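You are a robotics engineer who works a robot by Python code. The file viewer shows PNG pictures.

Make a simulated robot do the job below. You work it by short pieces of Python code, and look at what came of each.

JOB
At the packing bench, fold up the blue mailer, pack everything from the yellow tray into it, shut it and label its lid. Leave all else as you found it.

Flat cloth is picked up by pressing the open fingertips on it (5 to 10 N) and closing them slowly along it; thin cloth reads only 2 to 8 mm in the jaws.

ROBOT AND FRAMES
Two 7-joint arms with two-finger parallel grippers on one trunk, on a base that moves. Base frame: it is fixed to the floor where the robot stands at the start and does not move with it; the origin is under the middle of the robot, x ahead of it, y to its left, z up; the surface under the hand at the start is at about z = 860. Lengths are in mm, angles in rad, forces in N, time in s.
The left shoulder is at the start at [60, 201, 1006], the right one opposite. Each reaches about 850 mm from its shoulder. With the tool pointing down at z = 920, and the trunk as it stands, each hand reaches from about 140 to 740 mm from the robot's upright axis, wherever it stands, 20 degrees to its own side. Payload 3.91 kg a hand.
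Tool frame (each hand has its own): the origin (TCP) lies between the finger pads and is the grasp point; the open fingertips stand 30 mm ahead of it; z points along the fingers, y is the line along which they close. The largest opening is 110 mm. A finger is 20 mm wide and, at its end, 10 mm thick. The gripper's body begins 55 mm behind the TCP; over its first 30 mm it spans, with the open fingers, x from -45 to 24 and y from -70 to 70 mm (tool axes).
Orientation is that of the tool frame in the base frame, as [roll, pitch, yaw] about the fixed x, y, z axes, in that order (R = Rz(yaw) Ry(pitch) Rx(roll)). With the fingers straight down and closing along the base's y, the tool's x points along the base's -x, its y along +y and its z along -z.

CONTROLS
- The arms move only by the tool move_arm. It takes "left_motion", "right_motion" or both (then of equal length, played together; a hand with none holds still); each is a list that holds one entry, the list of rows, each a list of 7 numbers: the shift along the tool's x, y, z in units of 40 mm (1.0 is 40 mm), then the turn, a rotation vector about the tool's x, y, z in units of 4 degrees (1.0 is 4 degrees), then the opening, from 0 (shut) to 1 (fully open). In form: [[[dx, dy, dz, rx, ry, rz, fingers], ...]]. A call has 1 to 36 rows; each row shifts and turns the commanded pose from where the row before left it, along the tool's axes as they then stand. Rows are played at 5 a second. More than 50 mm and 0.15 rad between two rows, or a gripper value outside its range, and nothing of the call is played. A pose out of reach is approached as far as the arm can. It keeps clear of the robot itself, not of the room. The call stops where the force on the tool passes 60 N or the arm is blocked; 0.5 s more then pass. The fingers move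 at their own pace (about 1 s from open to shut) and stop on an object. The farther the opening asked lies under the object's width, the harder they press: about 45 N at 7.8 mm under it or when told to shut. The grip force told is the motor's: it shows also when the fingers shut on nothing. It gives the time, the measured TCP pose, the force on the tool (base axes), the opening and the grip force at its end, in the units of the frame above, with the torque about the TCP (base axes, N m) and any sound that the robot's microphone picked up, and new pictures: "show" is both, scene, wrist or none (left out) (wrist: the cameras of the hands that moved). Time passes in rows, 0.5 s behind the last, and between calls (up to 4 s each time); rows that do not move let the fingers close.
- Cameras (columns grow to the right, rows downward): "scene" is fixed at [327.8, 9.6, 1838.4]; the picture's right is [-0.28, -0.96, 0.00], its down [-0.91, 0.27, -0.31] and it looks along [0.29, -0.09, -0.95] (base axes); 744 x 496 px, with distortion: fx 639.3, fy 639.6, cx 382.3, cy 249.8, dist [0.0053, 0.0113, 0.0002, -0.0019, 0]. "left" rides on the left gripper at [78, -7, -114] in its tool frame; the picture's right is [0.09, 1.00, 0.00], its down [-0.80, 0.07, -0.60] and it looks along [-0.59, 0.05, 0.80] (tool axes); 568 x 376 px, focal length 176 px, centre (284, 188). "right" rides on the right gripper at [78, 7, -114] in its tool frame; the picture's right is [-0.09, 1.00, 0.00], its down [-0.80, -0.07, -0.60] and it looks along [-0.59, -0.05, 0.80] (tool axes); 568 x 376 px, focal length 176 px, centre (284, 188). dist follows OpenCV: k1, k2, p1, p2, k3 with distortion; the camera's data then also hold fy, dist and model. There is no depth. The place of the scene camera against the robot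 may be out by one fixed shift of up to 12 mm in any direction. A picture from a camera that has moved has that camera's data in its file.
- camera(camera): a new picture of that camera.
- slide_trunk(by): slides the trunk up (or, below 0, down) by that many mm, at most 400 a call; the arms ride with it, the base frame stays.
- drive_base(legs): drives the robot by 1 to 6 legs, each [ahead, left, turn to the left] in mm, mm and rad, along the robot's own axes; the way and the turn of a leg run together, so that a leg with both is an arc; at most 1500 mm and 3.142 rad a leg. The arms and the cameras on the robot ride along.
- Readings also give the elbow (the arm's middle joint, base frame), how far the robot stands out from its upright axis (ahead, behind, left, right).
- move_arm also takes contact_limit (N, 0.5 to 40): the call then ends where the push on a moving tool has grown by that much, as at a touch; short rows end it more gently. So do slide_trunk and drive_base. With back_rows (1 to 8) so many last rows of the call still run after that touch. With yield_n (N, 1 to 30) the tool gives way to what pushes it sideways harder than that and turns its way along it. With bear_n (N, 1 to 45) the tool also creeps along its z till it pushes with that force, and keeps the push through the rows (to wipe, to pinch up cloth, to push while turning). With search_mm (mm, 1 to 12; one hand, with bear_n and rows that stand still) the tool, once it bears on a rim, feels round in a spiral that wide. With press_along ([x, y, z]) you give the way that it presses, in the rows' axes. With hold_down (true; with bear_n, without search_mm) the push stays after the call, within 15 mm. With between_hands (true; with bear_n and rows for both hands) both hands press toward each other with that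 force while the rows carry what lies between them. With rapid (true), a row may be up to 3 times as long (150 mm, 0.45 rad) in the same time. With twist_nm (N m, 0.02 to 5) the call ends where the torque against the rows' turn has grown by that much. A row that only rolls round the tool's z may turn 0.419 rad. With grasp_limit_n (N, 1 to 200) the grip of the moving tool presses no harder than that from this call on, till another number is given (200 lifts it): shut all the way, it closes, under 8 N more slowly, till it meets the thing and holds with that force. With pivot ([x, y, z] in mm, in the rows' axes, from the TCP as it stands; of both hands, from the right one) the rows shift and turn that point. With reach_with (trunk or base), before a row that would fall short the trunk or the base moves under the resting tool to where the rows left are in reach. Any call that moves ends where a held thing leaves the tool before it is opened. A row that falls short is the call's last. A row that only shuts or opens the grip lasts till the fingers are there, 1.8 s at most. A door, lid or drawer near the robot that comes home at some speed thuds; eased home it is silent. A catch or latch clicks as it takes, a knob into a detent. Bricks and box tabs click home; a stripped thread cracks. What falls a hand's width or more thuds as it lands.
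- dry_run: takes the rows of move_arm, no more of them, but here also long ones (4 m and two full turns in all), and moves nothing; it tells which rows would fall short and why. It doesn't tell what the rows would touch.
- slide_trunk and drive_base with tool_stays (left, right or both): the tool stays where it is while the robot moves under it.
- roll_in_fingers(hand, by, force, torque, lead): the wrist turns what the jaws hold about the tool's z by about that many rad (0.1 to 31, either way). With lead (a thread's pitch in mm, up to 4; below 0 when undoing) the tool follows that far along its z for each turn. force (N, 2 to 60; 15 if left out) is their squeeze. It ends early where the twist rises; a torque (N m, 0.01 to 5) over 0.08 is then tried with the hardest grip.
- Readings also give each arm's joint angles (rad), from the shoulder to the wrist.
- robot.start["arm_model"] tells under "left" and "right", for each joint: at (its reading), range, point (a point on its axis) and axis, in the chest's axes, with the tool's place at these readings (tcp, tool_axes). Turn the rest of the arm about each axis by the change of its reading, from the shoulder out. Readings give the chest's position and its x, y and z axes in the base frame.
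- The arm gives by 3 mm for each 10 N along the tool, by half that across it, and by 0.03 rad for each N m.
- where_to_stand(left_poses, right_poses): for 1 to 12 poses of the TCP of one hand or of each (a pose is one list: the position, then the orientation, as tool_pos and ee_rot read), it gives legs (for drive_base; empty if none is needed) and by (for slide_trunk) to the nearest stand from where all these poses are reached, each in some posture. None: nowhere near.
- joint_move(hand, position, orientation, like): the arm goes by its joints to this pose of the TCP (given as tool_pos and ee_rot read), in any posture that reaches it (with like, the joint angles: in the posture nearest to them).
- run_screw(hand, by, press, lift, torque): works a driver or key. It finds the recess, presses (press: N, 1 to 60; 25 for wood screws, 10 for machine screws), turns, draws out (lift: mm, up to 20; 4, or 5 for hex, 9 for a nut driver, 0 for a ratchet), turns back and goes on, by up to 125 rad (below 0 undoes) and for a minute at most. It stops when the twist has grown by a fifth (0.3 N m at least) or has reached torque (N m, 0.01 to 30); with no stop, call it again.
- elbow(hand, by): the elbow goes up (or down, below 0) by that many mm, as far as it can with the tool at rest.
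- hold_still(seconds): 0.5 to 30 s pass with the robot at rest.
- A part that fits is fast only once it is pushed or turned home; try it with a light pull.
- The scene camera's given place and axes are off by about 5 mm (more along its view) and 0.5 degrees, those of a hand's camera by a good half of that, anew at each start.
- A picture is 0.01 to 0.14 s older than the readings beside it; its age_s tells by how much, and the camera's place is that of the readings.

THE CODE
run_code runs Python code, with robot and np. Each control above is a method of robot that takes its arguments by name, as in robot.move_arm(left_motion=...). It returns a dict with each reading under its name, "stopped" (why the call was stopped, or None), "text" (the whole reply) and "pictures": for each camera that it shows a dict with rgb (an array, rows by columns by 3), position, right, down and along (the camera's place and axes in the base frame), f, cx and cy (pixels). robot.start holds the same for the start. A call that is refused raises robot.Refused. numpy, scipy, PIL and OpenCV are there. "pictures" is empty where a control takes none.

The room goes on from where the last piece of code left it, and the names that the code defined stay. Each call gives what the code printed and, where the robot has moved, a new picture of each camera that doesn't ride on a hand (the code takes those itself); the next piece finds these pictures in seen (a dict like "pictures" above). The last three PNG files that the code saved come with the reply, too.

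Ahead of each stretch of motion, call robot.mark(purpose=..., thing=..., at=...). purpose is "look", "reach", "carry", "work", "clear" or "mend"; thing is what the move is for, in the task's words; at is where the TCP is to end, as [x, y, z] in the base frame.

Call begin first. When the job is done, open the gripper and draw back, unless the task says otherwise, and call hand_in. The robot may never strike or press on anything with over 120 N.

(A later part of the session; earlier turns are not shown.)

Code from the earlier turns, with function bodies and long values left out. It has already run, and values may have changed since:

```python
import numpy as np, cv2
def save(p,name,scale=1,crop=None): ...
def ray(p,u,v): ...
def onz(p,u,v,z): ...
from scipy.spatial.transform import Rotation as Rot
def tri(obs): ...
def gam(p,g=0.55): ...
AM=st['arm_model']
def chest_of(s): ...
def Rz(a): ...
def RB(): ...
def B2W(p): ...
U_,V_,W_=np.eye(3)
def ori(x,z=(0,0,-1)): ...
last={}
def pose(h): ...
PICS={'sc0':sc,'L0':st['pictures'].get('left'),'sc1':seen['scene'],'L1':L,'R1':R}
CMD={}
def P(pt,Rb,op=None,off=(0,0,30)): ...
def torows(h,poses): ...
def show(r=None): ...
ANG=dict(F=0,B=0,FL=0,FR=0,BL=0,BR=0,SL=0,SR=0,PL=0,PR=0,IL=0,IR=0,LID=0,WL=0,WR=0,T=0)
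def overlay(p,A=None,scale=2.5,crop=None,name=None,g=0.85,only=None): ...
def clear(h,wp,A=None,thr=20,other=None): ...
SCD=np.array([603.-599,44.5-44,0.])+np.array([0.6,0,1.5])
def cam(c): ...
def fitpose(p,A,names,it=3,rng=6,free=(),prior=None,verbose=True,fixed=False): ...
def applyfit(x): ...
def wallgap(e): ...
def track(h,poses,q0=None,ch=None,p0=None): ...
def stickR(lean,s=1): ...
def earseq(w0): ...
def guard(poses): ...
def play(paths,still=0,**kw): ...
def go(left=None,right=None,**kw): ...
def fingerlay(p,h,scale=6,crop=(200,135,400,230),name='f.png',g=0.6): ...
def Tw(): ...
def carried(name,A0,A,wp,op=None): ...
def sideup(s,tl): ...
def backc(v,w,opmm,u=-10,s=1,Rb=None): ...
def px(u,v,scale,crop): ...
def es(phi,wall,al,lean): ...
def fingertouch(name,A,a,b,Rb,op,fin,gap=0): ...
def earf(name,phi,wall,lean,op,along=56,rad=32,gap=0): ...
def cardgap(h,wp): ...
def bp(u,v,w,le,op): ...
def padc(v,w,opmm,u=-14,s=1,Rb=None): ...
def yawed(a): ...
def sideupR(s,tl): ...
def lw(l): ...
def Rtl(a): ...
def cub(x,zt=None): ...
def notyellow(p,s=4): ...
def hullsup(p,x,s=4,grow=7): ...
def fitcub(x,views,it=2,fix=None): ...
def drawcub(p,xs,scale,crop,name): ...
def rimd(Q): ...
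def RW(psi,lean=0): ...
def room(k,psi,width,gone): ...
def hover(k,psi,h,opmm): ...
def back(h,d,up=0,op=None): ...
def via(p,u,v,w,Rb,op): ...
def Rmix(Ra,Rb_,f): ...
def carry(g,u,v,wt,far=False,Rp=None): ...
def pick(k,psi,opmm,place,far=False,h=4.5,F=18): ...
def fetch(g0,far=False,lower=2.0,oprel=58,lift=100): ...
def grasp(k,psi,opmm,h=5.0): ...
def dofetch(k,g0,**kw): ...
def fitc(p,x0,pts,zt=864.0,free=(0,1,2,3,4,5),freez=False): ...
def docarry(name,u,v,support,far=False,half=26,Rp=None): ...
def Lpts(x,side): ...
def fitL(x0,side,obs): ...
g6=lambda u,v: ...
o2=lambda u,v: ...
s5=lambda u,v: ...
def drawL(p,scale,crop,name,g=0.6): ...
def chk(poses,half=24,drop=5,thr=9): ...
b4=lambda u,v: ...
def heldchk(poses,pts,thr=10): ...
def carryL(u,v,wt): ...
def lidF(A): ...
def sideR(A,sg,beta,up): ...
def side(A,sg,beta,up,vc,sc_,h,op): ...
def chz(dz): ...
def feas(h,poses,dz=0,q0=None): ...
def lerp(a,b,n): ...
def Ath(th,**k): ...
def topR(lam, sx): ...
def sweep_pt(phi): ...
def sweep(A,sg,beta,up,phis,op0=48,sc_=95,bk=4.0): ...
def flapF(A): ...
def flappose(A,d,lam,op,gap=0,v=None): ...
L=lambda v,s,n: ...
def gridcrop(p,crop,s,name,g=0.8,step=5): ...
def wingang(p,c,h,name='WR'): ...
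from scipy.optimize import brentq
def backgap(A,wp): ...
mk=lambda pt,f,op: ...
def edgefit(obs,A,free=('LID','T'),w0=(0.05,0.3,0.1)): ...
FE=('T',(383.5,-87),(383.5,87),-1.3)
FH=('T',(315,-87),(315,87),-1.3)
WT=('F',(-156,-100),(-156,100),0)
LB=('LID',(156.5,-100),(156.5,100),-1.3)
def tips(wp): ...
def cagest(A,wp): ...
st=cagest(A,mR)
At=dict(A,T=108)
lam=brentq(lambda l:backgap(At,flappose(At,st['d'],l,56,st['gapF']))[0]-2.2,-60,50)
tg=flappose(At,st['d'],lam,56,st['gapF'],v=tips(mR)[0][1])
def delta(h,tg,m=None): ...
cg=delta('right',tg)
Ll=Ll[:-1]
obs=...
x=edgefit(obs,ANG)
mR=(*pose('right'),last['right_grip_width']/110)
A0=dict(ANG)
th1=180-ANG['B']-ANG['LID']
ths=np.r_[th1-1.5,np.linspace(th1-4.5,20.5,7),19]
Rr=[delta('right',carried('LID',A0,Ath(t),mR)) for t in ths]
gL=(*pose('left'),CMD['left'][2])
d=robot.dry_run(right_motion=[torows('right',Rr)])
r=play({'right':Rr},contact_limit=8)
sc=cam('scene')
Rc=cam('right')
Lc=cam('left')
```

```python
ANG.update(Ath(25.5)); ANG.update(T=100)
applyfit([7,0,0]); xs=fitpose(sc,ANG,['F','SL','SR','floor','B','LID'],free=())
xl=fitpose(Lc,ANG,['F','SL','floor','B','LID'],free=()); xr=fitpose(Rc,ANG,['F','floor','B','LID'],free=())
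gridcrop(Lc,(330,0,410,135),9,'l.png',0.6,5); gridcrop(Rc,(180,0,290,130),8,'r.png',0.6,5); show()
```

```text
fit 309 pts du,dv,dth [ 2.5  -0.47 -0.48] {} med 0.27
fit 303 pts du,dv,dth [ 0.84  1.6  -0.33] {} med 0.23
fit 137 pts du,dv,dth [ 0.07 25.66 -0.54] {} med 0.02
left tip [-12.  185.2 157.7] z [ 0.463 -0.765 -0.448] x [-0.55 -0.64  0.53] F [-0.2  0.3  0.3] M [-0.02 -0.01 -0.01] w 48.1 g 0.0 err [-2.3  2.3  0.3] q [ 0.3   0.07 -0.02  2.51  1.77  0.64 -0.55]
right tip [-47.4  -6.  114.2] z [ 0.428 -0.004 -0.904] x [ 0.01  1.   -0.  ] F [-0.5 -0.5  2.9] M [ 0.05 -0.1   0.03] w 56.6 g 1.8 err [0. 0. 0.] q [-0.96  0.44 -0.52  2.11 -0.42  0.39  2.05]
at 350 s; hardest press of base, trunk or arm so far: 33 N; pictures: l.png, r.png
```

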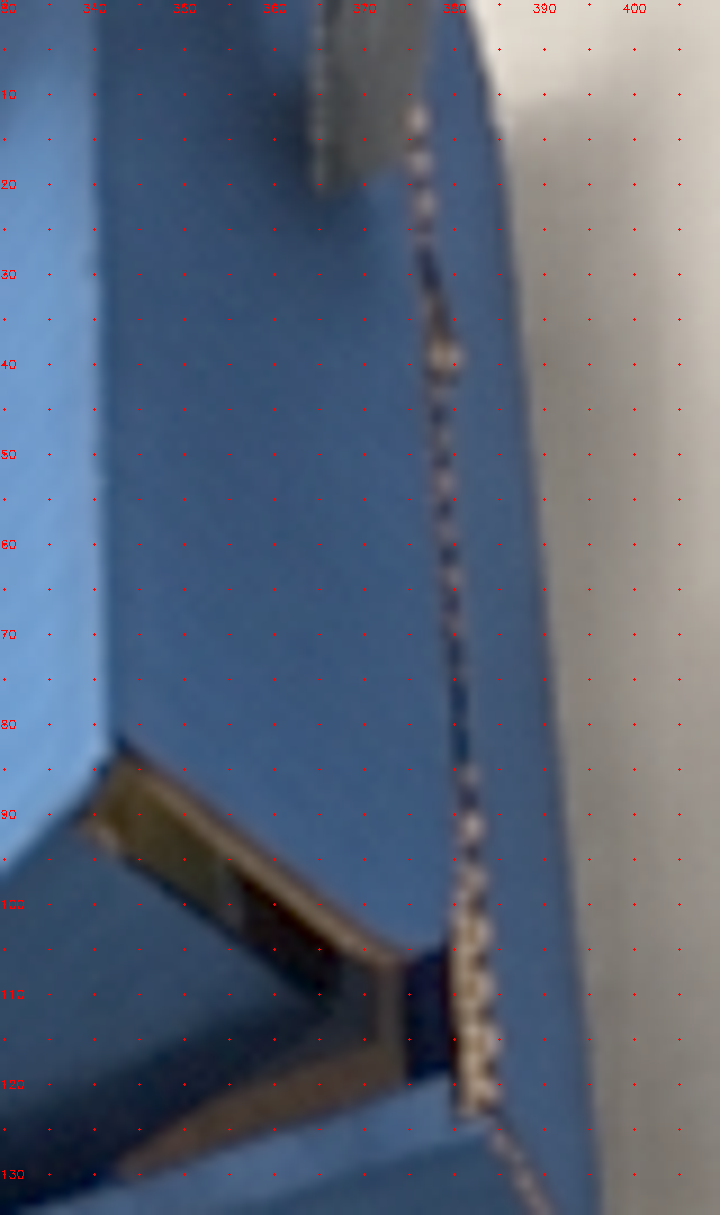

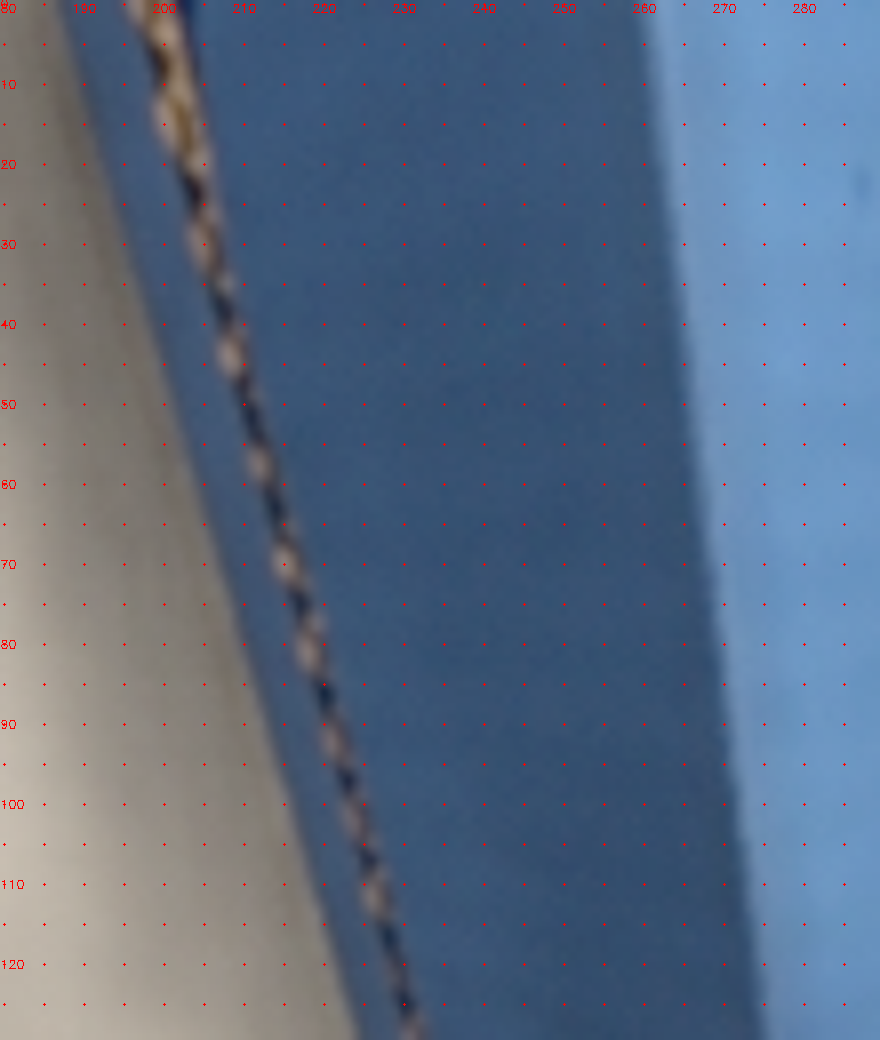

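```python
applyfit([1.3,0.3,-0.4]); A0=dict(ANG); th1=25.5
p,Rt,_=CMD['right']; g=(p,Rt,49/110)
Rr=[g]+[carried('LID',A0,Ath(t),g) for t in (24.5,23,21.5)]
robot.mark(purpose='mend',thing="mailer's tuck flap",at=Rr[-1][0].round().tolist())
r=play({'right':Rr},contact_limit=14)
sc=cam('scene'); Rc=cam('right'); Lc=cam('left')
save(gam(Rc,0.8),'r.png',2); save(gam(Lc,0.7),'l.png',4,(200,0,450,230))
```

```text
left tip [-14.4 184.9 157.6] z [ 0.468 -0.761 -0.448] x [-0.54 -0.65  0.53] F [ 0.9 -0.  -0.5] M [ 0.01 -0.    0.01] w 48.1 g 0.1 err [-2.1  2.4  0.2] q [ 0.3   0.07 -0.02  2.51  1.77  0.64 -0.55]
right tip [-50.3  -6.4 106.1] z [ 0.48   0.003 -0.877] x [-0.  1.  0.] F [-0.3  0.4  1.3] M [ 0.   -0.06 -0.01] w 46.4 g 1.2 err [0.9 0.1 1.3] q [-1.03  0.46 -0.6   2.18 -0.47  0.25  2.12]
t 351.5 stopped: None ["right joints allow a turn about the tool's z of: [2.443, -5.76]", 'hardest press of base, trunk or arm so far: 33 N', 'stops so far: 3, the hardest at 74 N']
at 352 s; hardest press of base, trunk or arm so far: 33 N; pictures: scene, r.png, l.png
```

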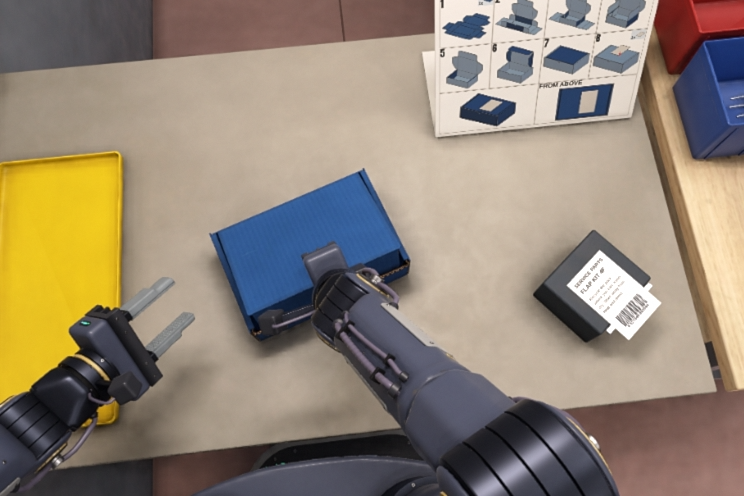

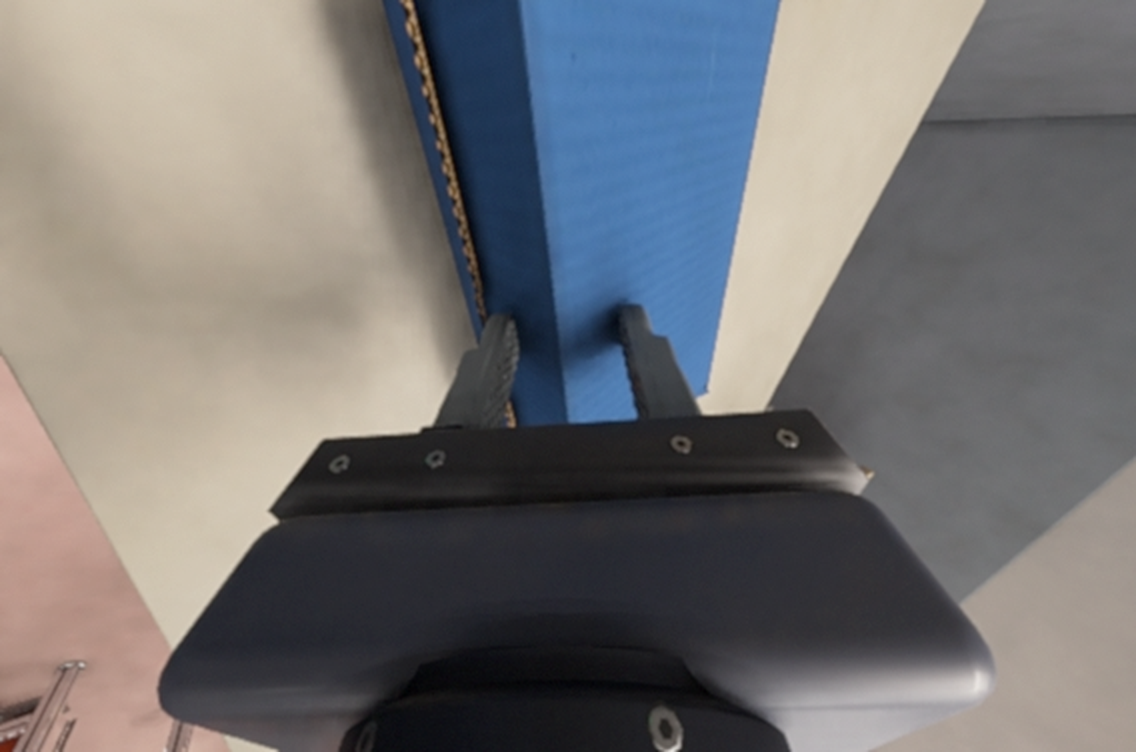

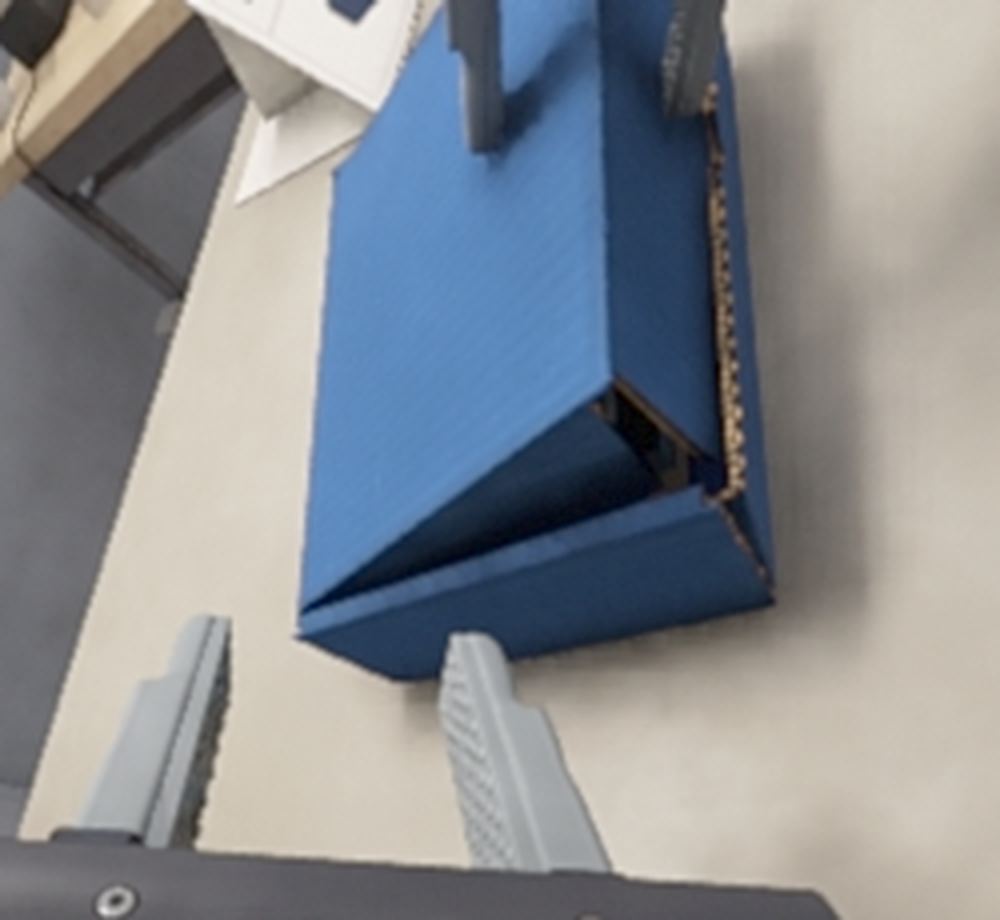

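```python
ANG.update(Ath(21)); ANG.update(T=102,F=86); applyfit([3,0,0])
xs=fitpose(sc,ANG,['F','SL','SR','floor','B','LID'],free=('F',))
xl=fitpose(Lc,ANG,['F','SL','floor','B','LID'],free=('F',))
applyfit([(xs[0]+xl[0])/2,xs[1]*0.5,(xs[2]+xl[2])/2])
obs=[(Lc,*FH,px(u,v,4,(200,0))) for u,v in [(602,60),(611,370)]]+[(Lc,*WT,px(u,v,4,(200,0))) for u,v in [(718,190),(736,480)]]+[(Rc,*FH,(u/2,v/2)) for u,v in [(521,0),(563,400)]]+[(Rc,*WT,(u/2,v/2)) for u,v in [(408,0),(480,300)]]
x=edgefit(obs,ANG,free=('LID','F'),w0=(3,3,3)); ANG.update(LID=ANG['LID']+x[3],F=ANG['F']+x[4])
mR=(*pose('right'),last['right_grip_width']/110); st=cagest(ANG,mR); th1=180-ANG['B']-ANG['LID']; print(th1,st,[t.round(1) for t in tips(mR)])
def presspose(th,s,lam,op,gap,v):
    A=Ath(th); O,s_,v_,n_=lidF(A); Rb=topR(lam,1); sg=np.sign(Rb[0,1])
    return P(O+s*s_-(6.5+gap)*n_+V_*v,Rb,op/110,(0,sg*(op/2+5),25))
v0=tips(mR)[1][1]; op=last['right_grip_width']
ths=np.array([th1-1.5,17,13.5,10,7,4.5,2.5,1,-0.3,-1.5])
TG=[presspose(t,np.interp(t,[5,th1],[132,st['s']]),np.interp(t,[6,th1],[10,st['lam']]),op,np.interp(t,[6,th1],[1.0,st['gapB']]),v0) for t in ths]
for t,wp in zip(ths,TG): print(round(t,1),[q.round(1) for q in tips(wp)],clear('right',wp,dict(Ath(t),T=90+t*0.6),9,gL))
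Rr=[delta('right',wp) for wp in TG]; print(feas('right',Rr)[0],robot.dry_run(right_motion=[torows('right',Rr)])['text'])
```

```text
fit 234 pts du,dv,dth [ 3.15 -1.   -0.14] {'F': np.float64(83.3)} med 0.25
fit 224 pts du,dv,dth [1.57 1.2  0.01] {'F': np.float64(80.6)} med 0.24
du,dv,dth [-0.   0.  -0.2] {'LID': np.float64(73.4), 'F': np.float64(85.9)} res [-0.9 -1.4 -1.  -0.8  1.5 -0.4  0.9  0.2]
17.262344237325863 {'d': np.float64(28.0), 'gapF': np.float64(4.4), 'gapB': np.float64(4.4), 's': np.float64(124.1), 'lam': np.float64(28.7)} [array([-82.8,  -6.1,  96.9]), array([-33.3,  -5.9, 124. ])]
15.8 [array([-86.2,  -5.9,  95.9]), array([-35.6,  -5.9, 120.8])] {'f+/LID': 2, 'f-/T': 5}
17.0 [array([-83.4,  -5.9,  96.8]), array([-33.8,  -5.9, 123.5])] {'f+/LID': 2, 'f-/T': 2}
13.5 [array([-91. ,  -5.9,  94.3]), array([-38.8,  -5.9, 115.8])] {'f+/LID': 1, 'f-/T': 9}
10.0 [array([-97.4,  -5.9,  91.6]), array([-43.4,  -5.9, 107.7])] {'f+/LID': 1}
7.0 [array([-102.1,   -5.9,   89.1]), array([-46.9,  -5.9, 100.5])] {'f+/LID': 0}
4.5 [array([-104.6,   -5.9,   84.8]), array([-49.1,  -5.9,  94.6])] {'f+/LID': 0}
2.5 [array([-105.2,   -5.9,   80.3]), array([-49.6,  -5.9,  90. ])] {'f+/LID': 0}
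1.0 [array([-105.5,   -5.9,   76.8]), array([-49.9,  -5.9,  86.6])] {'f+/LID': 0}
-0.3 [array([-105.7,   -5.9,   73.8]), array([-50.1,  -5.9,  83.6])] {'f+/LID': 0}
-1.5 [array([-105.8,   -5.9,   71. ]), array([-50.2,  -5.9,  80.8])] {'f+/LID': 1}
{'err': np.float64(0.1), 'margin': np.float64(0.47), 'wall': 648, 'q': [-0.78, 0.56, -0.37, 2.02, -0.27, 0.58, 1.92]} every row is in reach
at 352 s; hardest press of base, trunk or arm so far: 33 N; pictures: scene
```

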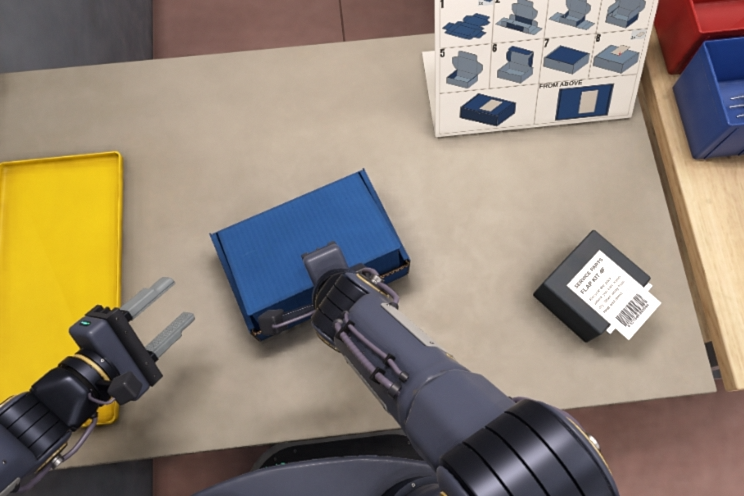

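```python
ths=np.array([th1-1.3,13.5,10.5,7.5,4.8,2.5,0.8,-0.5,-1.5])
TG=[presspose(t,np.interp(t,[5,th1],[129,st['s']]),np.interp(t,[5,th1],[11,st['lam']]),op,np.interp(t,[6,th1],[0.8,st['gapB']]),v0) for t in ths]
Rr=[delta('right',wp) for wp in TG]
robot.mark(purpose='work',thing="mailer's lid",at=Rr[-1][0].round().tolist())
r=play({'right':Rr},contact_limit=12)
sc=cam('scene'); Rc=cam('right'); Lc=cam('left'); mR=(*pose('right'),last['right_grip_width']/110); print([t.round(1) for t in tips(mR)])
save(gam(Rc,0.8),'r.png',2); save(gam(Lc,0.7),'l.png',4,(200,0,450,230))
```

```text
left tip [-20.3 183.9 156.8] z [ 0.469 -0.761 -0.448] x [-0.54 -0.65  0.53] F [ 0.4  0.  -0.7] M [-0.   -0.02 -0.01] w 48.1 g 0.1 err [-2.4  0.9 -0.6] q [ 0.3   0.07 -0.02  2.51  1.77  0.64 -0.55]
right tip [-75.8  -7.3  69.7] z [ 0.191  0.002 -0.982] x [-0.  1.  0.] F [-0.7 -1.   5.3] M [ 0.01 -0.11 -0.01] w 49.0 g 0.1 err [-0.9 -1.3  0.5] q [-0.78  0.56 -0.38  2.03 -0.27  0.57  1.9 ]
t 353.8 stopped: None ["right joints allow a turn about the tool's z of: [2.269, -5.585]", 'hardest press of base, trunk or arm so far: 33 N', 'stops so far: 3, the hardest at 74 N']
[array([-105.7,   -7.4,   68.9]), array([-47.8,  -7.2,  80.2])]
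at 354 s; hardest press of base, trunk or arm so far: 33 N; pictures: scene, r.png, l.png
```

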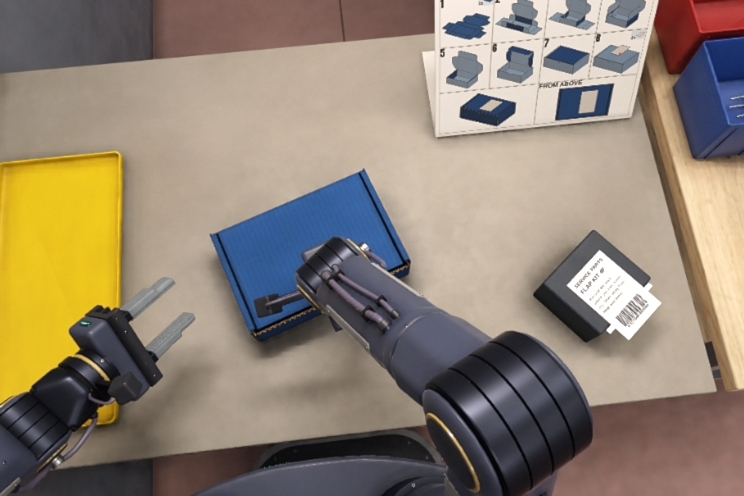

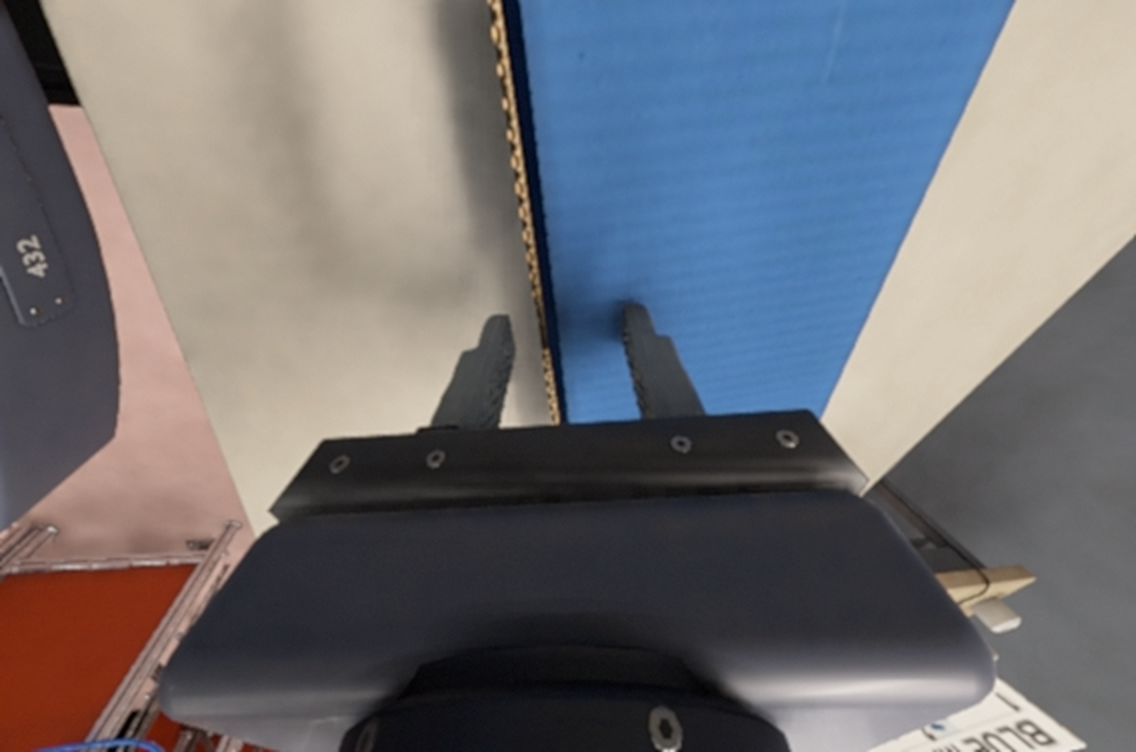

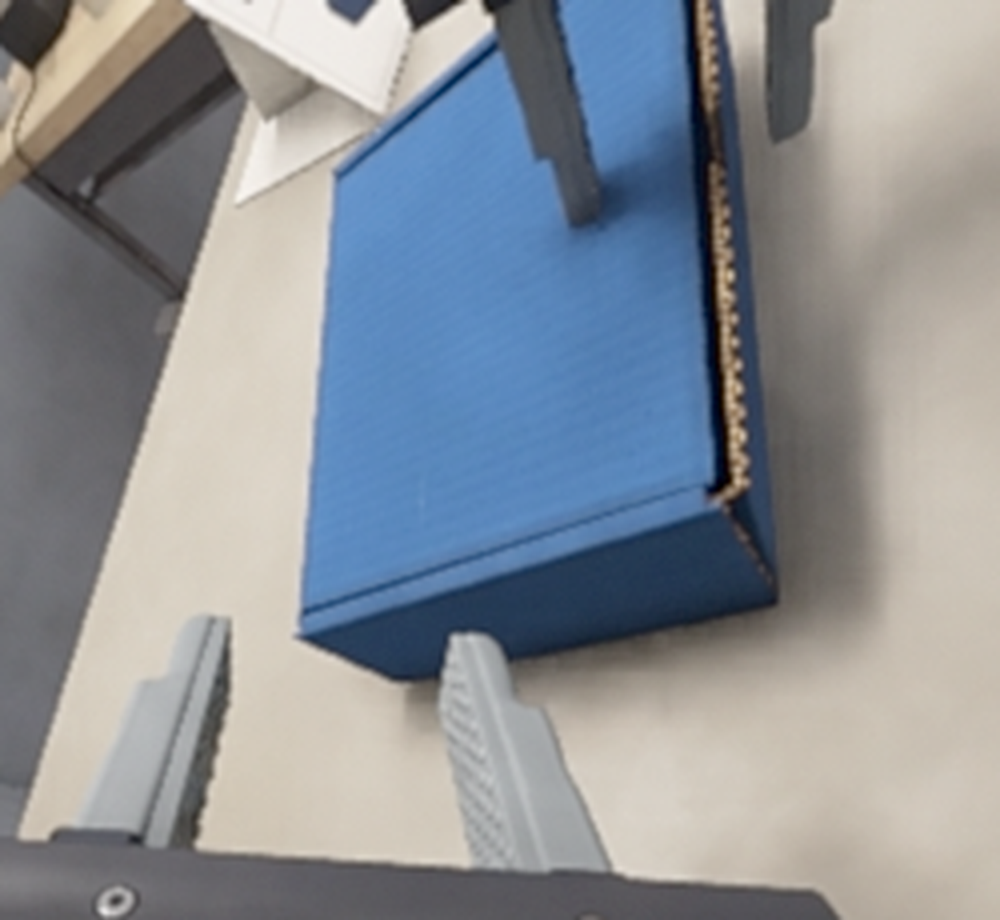

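```python
gridcrop(sc,(520,215,680,355),7,'a.png',0.7,10)
save(gam(PICS['labR0'],0.7),'b.png',2)
save(gam(sc,0.9),'c.png',5,(420,0,670,145))
print(PICS['labR0']['position'],PICS['labR0']['along'], sc['position'],SCD)
```

```text
[ 549.4  -61.7 1130. ] [ 0.6133 -0.1212 -0.7805] [ 332.4   10.1 1839.9] [4.6 0.5 1.5]
at 354 s; hardest press of base, trunk or arm so far: 33 N; pictures: a.png, b.png, c.png
```

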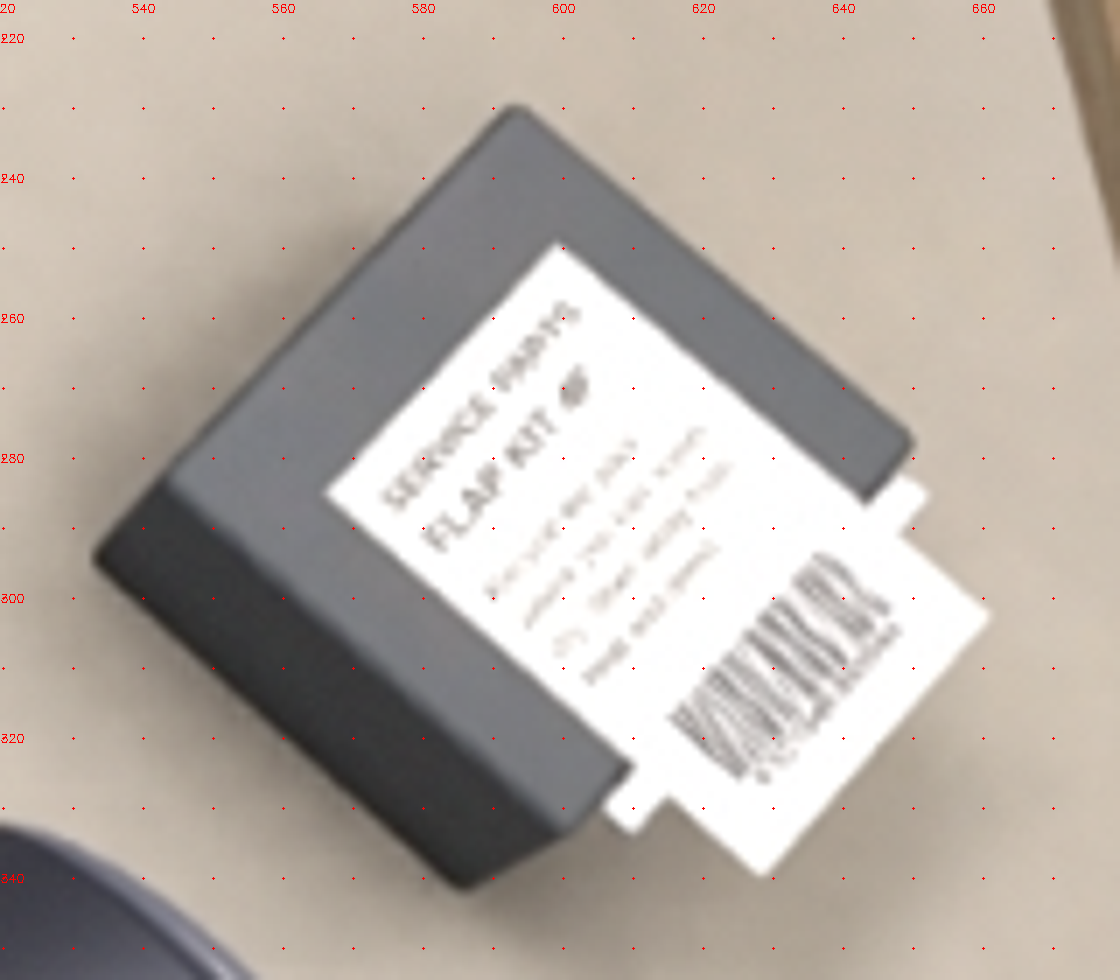

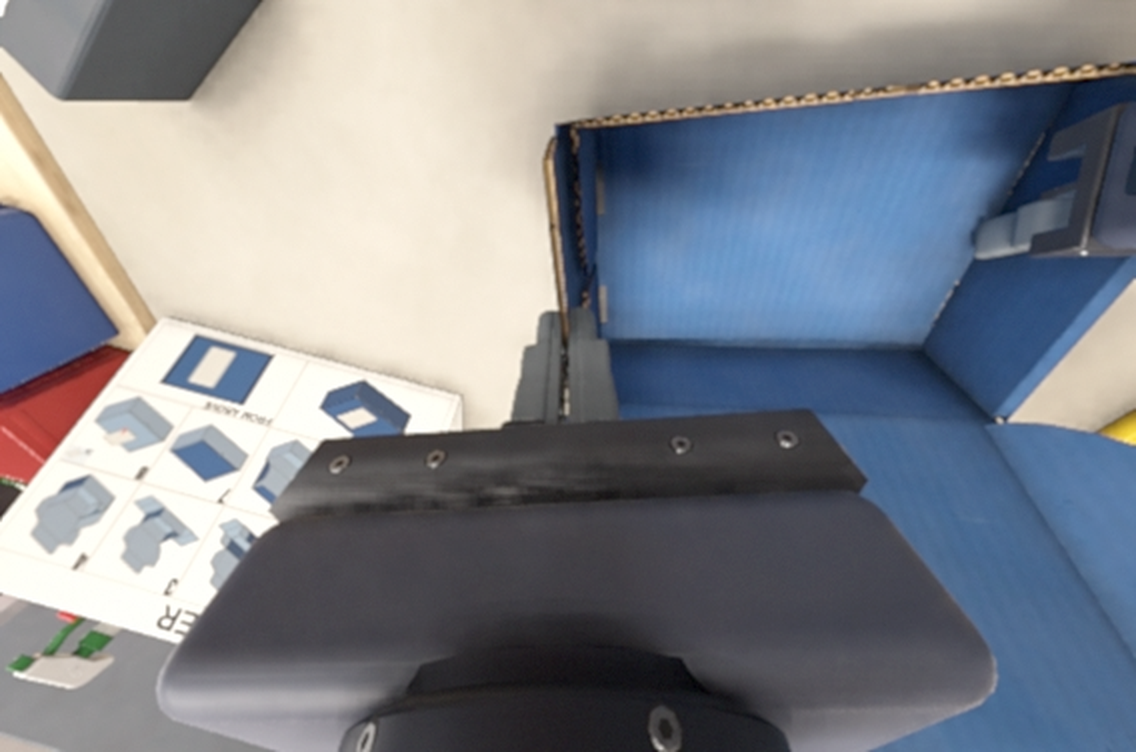

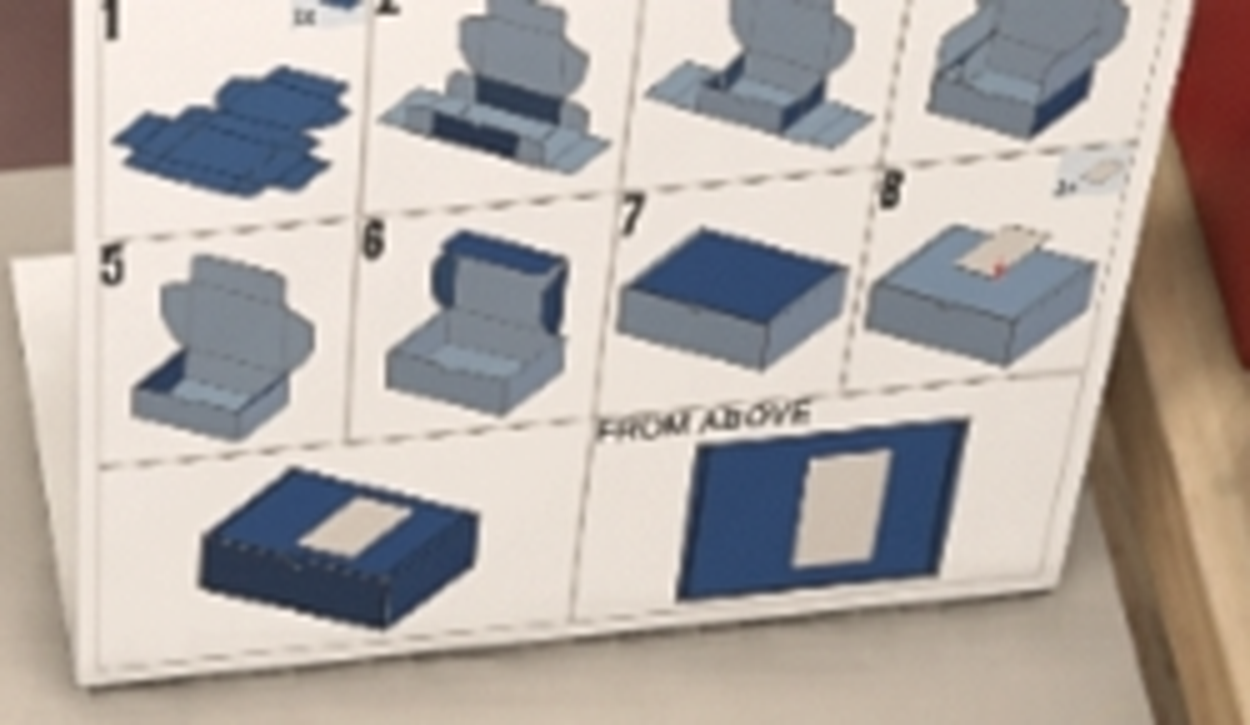

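```python
ZB=859.6
for top,bot in [((543,282),(533,294.5)),((600,334.5),(586,342))]:
    B=onz(sc,*bot,ZB); zs=np.arange(890,960,0.5); e=[np.linalg.norm(onz(sc,*top,z)[:2]-B[:2]) for z in zs]; print(B.round(1),zs[np.argmin(e)],min(e))
pr=PICS['labR0']; B=onz(pr,95,49.5,ZB); zs=np.arange(890,960,0.5); e=[np.linalg.norm(onz(pr,30.5,49.3,z)[:2]-B[:2]) for z in zs]; print(B.round(1),zs[np.argmin(e)],min(e))
print(tri([(sc,593,229),(pr,30.5,49.3)]))
for z in (915,920,925):
    C=np.array([onz(sc,u,v,z) for u,v in [(599,249),(565.7,285),(628.3,340),(661,302.5)]]); print(z,C.round(1).tolist(),np.linalg.norm(C-np.roll(C,1,0),axis=1).round(1))
Hm=cv2.getPerspectiveTransform(np.float32([(698,447),(970,420),(940,575),(677,602)]),np.float32([(82.5,127),(82.5,-127),(-82.5,-127),(-82.5,127)]))
q=cv2.perspectiveTransform(np.float32([[(808,458),(892,449),(872,561),(792,569)]]),Hm)[0]; print(q.round(1),q.mean(0))
```

```text
[ 497.7 -285.7  859.6] 931.0 1.7734294418858667
[ 404.3 -337.9  859.6] 925.5 0.3721752952879831
[ 554.7 -384.6  859.6] 931.5 0.4823448666702774
(array([ 555.5854566 , -386.96248496,  930.22342315]), [array([0. , 0.3]), array([0.1, 0.4])])
915 [[527.0, -390.3, 915.0], [488.4, -321.0, 915.0], [385.7, -378.4, 915.0], [423.9, -446.9, 915.0]] [117.7  79.3 117.6  78.4]
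920 [[526.0, -388.1, 920.0], [487.5, -319.2, 920.0], [385.4, -376.3, 920.0], [423.4, -444.4, 920.0]] [117.   78.9 117.   77.9]
925 [[524.9, -386.0, 925.0], [486.7, -317.4, 925.0], [385.2, -374.2, 925.0], [422.9, -441.9, 925.0]] [116.4  78.5 116.3  77.5]
[[ 59.5  21.3]
 [ 60.1 -57.4]
 [-59.1 -57.4]
 [-58.9  19.6]] [  0.41552353 -18.462034  ]
at 354 s; hardest press of base, trunk or arm so far: 33 N; pictures: none, as the robot has not moved
```

```python
ZL=930.5
LC=np.array([onz(sc,u,v,ZL) for u,v in [(599,249),(565.7,285),(628.3,340),(661,302.5)]])
eL=(LC[0]+LC[1]-LC[2]-LC[3]); LL=np.linalg.norm(eL)/2; eL/=np.linalg.norm(eL); nL=np.cross(W_,eL); END=(LC[2]+LC[3])/2
PLs=np.array([onz(sc,u,v,ZL) for u,v in [(652.3,285),(610,334),(648.5,291),(615,328.5),(643.5,286.5),(610,324)]])
print(END.round(1),eL.round(3),np.degrees(np.arctan2(eL[1],eL[0])),LL,((PLs-END)@eL).round(1),((PLs-END)@nL).round(1))
def flatR(e,tilt):
    t=np.radians(tilt); return ori(np.cross(W_,e),e*np.cos(t)-W_*np.sin(t))
def wp6(wp): return np.r_[wp[0],Rot.from_matrix(wp[1]).as_euler('xyz')].round(3).tolist()
def tipat(pt,Rw,op): return (np.array(pt)-30*Rw[:,2],Rw,op/110)
eB=RB()@U_
for tilt in (5,15):
    pin=tipat(END+16*eL,flatR(eL,tilt),24); pre=tipat(END-40*eL+[0,0,8],flatR(eL,tilt),24); pl=tipat(B2W((-42,-18,93)),flatR(eB,tilt+10),0); pl2=tipat(B2W((-80,-18,100)),flatR(eB,tilt+10),0)
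    mid=tipat(END+[30,120,120],flatR(eL,45),24)
    st_=(*pose('right'),0.3)
    print(tilt,'pinch',feas('right',lerp(st_,mid,10)+lerp(mid,pre,10)+[pin])[0],'place',feas('right',lerp(st_,pl,12)+[pl2])[0])
    print(robot.where_to_stand(right_poses=[wp6(q) for q in (pre,pin,pl,pl2)])['text'])
```

```text
[ 403.6 -405.6  930.5] [0.875 0.484 0.   ] 28.968673724038553 115.6534519486062 [25.2 23.9 23.6 23.8 33.  33. ] [-50.7  50.2 -39.5  38.8 -39.7  38.8]
5 pinch {'err': np.float64(0.1), 'margin': np.float64(0.09), 'wall': 684, 'q': [-0.99, -1.38, -1.68, 1.61, -0.09, 1.16, -0.28]} place {'err': np.float64(8.2), 'margin': np.float64(0.02), 'wall': 432, 'q': [-1.17, 1.23, -0.8, 2.63, 0.17, -1.49, 2.13]}
legs: [[0.0, -75.0, 0.0]]
by: 0.0
15 pinch {'err': np.float64(0.1), 'margin': np.float64(0.22), 'wall': 684, 'q': [-0.98, -1.24, -1.69, 1.66, -0.14, 1.09, -0.22]} place {'err': np.float64(2.5), 'margin': np.float64(0.02), 'wall': 473, 'q': [-1.27, 1.0, -0.93, 2.63, -0.03, -1.11, 2.07]}
legs: [[-75.0, 0.0, 0.0]]
by: 0.0
at 354 s; hardest press of base, trunk or arm so far: 33 N; pictures: scene
```

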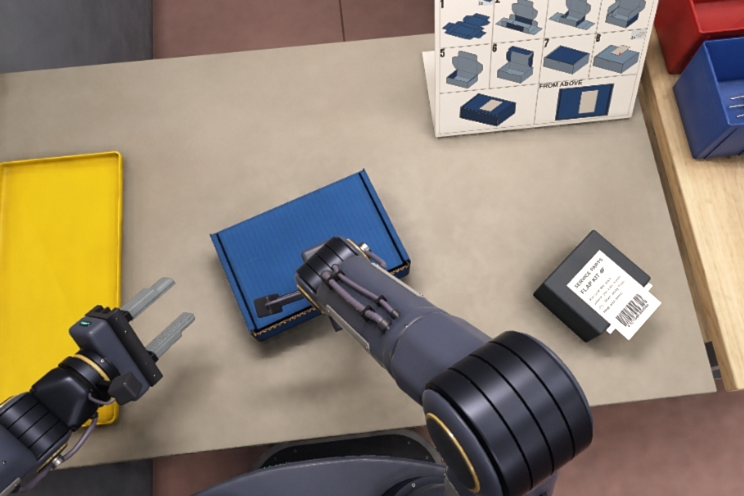

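```python
gridcrop(sc,(600,230,744,440),5,'a.png',0.7,10)
# wooden edge: plane through camera and two edge pixels, for two cameras
def linetri(o1,o2):
    (p1,a1,b1),(p2,a2,b2)=o1,o2; n2=np.cross(ray(p2,*a2),ray(p2,*b2))
    return [ (p1['position']+ray(p1,*q)*((p2['position']-p1['position'])@n2)/(ray(p1,*q)@n2)).round() for q in (a1,b1)]
for z in (800,860,900): print(z,[onz(sc,*q,z).round().tolist() for q in [(650,70),(722,389),(744,386)]])
print([onz(sc,*q,ZB).round().tolist() for q in [(716,392),(640,402),(640,120),(300,445)]])
def chest_at(x,y,hd,dz=0):
    c,Ax=chest_of(last); x0,y0,h0=last['robot x, y, heading']; Rr_=Rz(hd-h0); return np.array([x,y,0])+Rr_@(c-[x0,y0,0])+[0,0,dz],Rr_@Ax
def ride(wp,x,y,hd,dz=0):
    x0,y0,h0=last['robot x, y, heading']; Rr_=Rz(hd-h0); return (np.array([x,y,dz])+Rr_@(wp[0]-[x0,y0,0]),Rr_@wp[1],wp[2])
tilt=10
pin=tipat(END+16*eL,flatR(eL,tilt),24); pre=tipat(END-35*eL+[0,0,8],flatR(eL,tilt),24); pl=tipat(B2W((-42,-18,93)),flatR(eB,12),0); pl2=tipat(B2W((-80,-18,100)),flatR(eB,12),0)
up=tipat(END-20*eL+[0,0,140],flatR(eL,20),0); prs=tipat(B2W((55,-18,78)),RB()@topR(10,1),0); rg=np.array(AM['right']['range'])
for x,y,hd in [(100,145,-0.158),(50,150,-0.158),(50,80,-0.158),(50,0,-0.158),(0,0,0),(0,60,-0.158),(60,60,-0.35),(20,100,-0.35)]:
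    ch=chest_at(x,y,hd); st_=ride((pose('right')[0]+[0,0,50],pose('right')[1],0.3),x,y,hd); mid=tipat(END+[-20,90,120],flatR(eL,45),24)
    path=lerp(st_,mid,10)+lerp(mid,pre,10)+[pin]+lerp(pin,up,4)+lerp(up,pl,12)+[pl2]+lerp(pl2,prs,10)
    o=track('right',path,ch=ch); mg=[np.minimum(a[0]-rg[:,0],rg[:,1]-a[0]).min() for a in o]
    print((x,y,hd),'err',round(max(a[2] for a in o),1),'mg',round(min(mg),2),'pin',o[20][0].round(2).tolist(),o[20][1].round(),'pl',o[36][0].round(2).tolist(),o[36][1].round(),'min|q6|',round(min(abs(a[0][5]) for a in o),2),'dq',round(max(np.abs(a[0]-b[0]).max() for a,b in zip(o,o[1:])),2))
```

```text
800 [[853.0, -666.0, 800.0], [278.0, -539.0, 800.0], [273.0, -575.0, 800.0]]
860 [[823.0, -627.0, 860.0], [281.0, -508.0, 860.0], [276.0, -541.0, 860.0]]
900 [[803.0, -601.0, 900.0], [283.0, -486.0, 900.0], [278.0, -519.0, 900.0]]
[[280.0, -497.0, 860.0], [298.0, -382.0, 860.0], [736.0, -571.0, 860.0], [381.0, 121.0, 860.0]]
(100, 145, -0.158) err 299.9 mg 0.02 pin [-1.2, -1.24, -1.79, 1.55, 0.02, 1.01, -0.3] [ -38. -360. 1077.] pl [-2.23, -1.45, -2.04, 2.32, -0.08, -1.24, -0.03] [ 288. -359. 1025.] min|q6| 0.03 dq 0.27
(50, 150, -0.158) err 44.7 mg 0.02 pin [0.72, 0.87, -0.65, 1.48, 1.54, 1.76, -1.04] [ 232. -324. 1221.] pl [-0.27, 0.9, -0.11, 2.16, 2.84, 1.18, -1.82] [ 327. -108. 1298.] min|q6| 0.1 dq 0.75
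(50, 80, -0.158) err 396.1 mg 0.02 pin [-1.36, -1.03, -2.06, 1.75, 0.47, 0.82, -0.65] [ -36. -442. 1143.] pl [-2.23, -1.45, -2.02, 2.21, -0.03, -1.38, -0.08] [ 238. -424. 1025.] min|q6| 0.11 dq 0.34
(50, 0, -0.158) err 457.8 mg 0.02 pin [-1.22, -1.3, -1.78, 2.02, -0.09, 0.52, -0.24] [ -86. -506. 1054.] pl [-2.23, -1.45, -2.03, 2.32, -0.02, -1.87, -0.12] [ 238. -504. 1025.] min|q6| 0.08 dq 0.36
(0, 0, 0) err 424.5 mg 0.02 pin [-1.1, -1.42, -1.66, 1.98, -0.33, 0.53, -0.01] [ -93. -500. 1020.] pl [-2.23, -1.45, -2.0, 2.12, -0.01, -1.54, -0.07] [ 265. -468. 1025.] min|q6| 0.08 dq 0.39
(0, 60, -0.158) err 63.2 mg 0.02 pin [0.57, 0.79, -0.53, 1.74, 1.58, 1.55, -1.17] [ 194. -383. 1256.] pl [-1.38, 2.03, -1.48, 1.91, 2.84, 0.85, 0.05] [ 138.  167. 1043.] min|q6| 0.51 dq 1.19
(60, 60, -0.35) err 73.5 mg 0.02 pin [0.52, 0.78, -0.39, 1.78, 1.46, 1.45, -1.2] [ 172. -405. 1262.] pl [-1.43, 1.51, -0.98, 2.01, 2.84, 0.95, -0.75] [ 199.  118. 1212.] min|q6| 0.52 dq 0.92
(20, 100, -0.35) err 114.0 mg 0.02 pin [0.69, 0.82, -0.11, 1.57, 1.34, 1.3, -1.02] [ 107. -391. 1239.] pl [-0.7, 1.09, -0.27, 1.9, 2.84, 1.01, -1.66] [ 266.  -70. 1289.] min|q6| 0.29 dq 1.16
at 354 s; hardest press of base, trunk or arm so far: 33 N; pictures: a.png
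```

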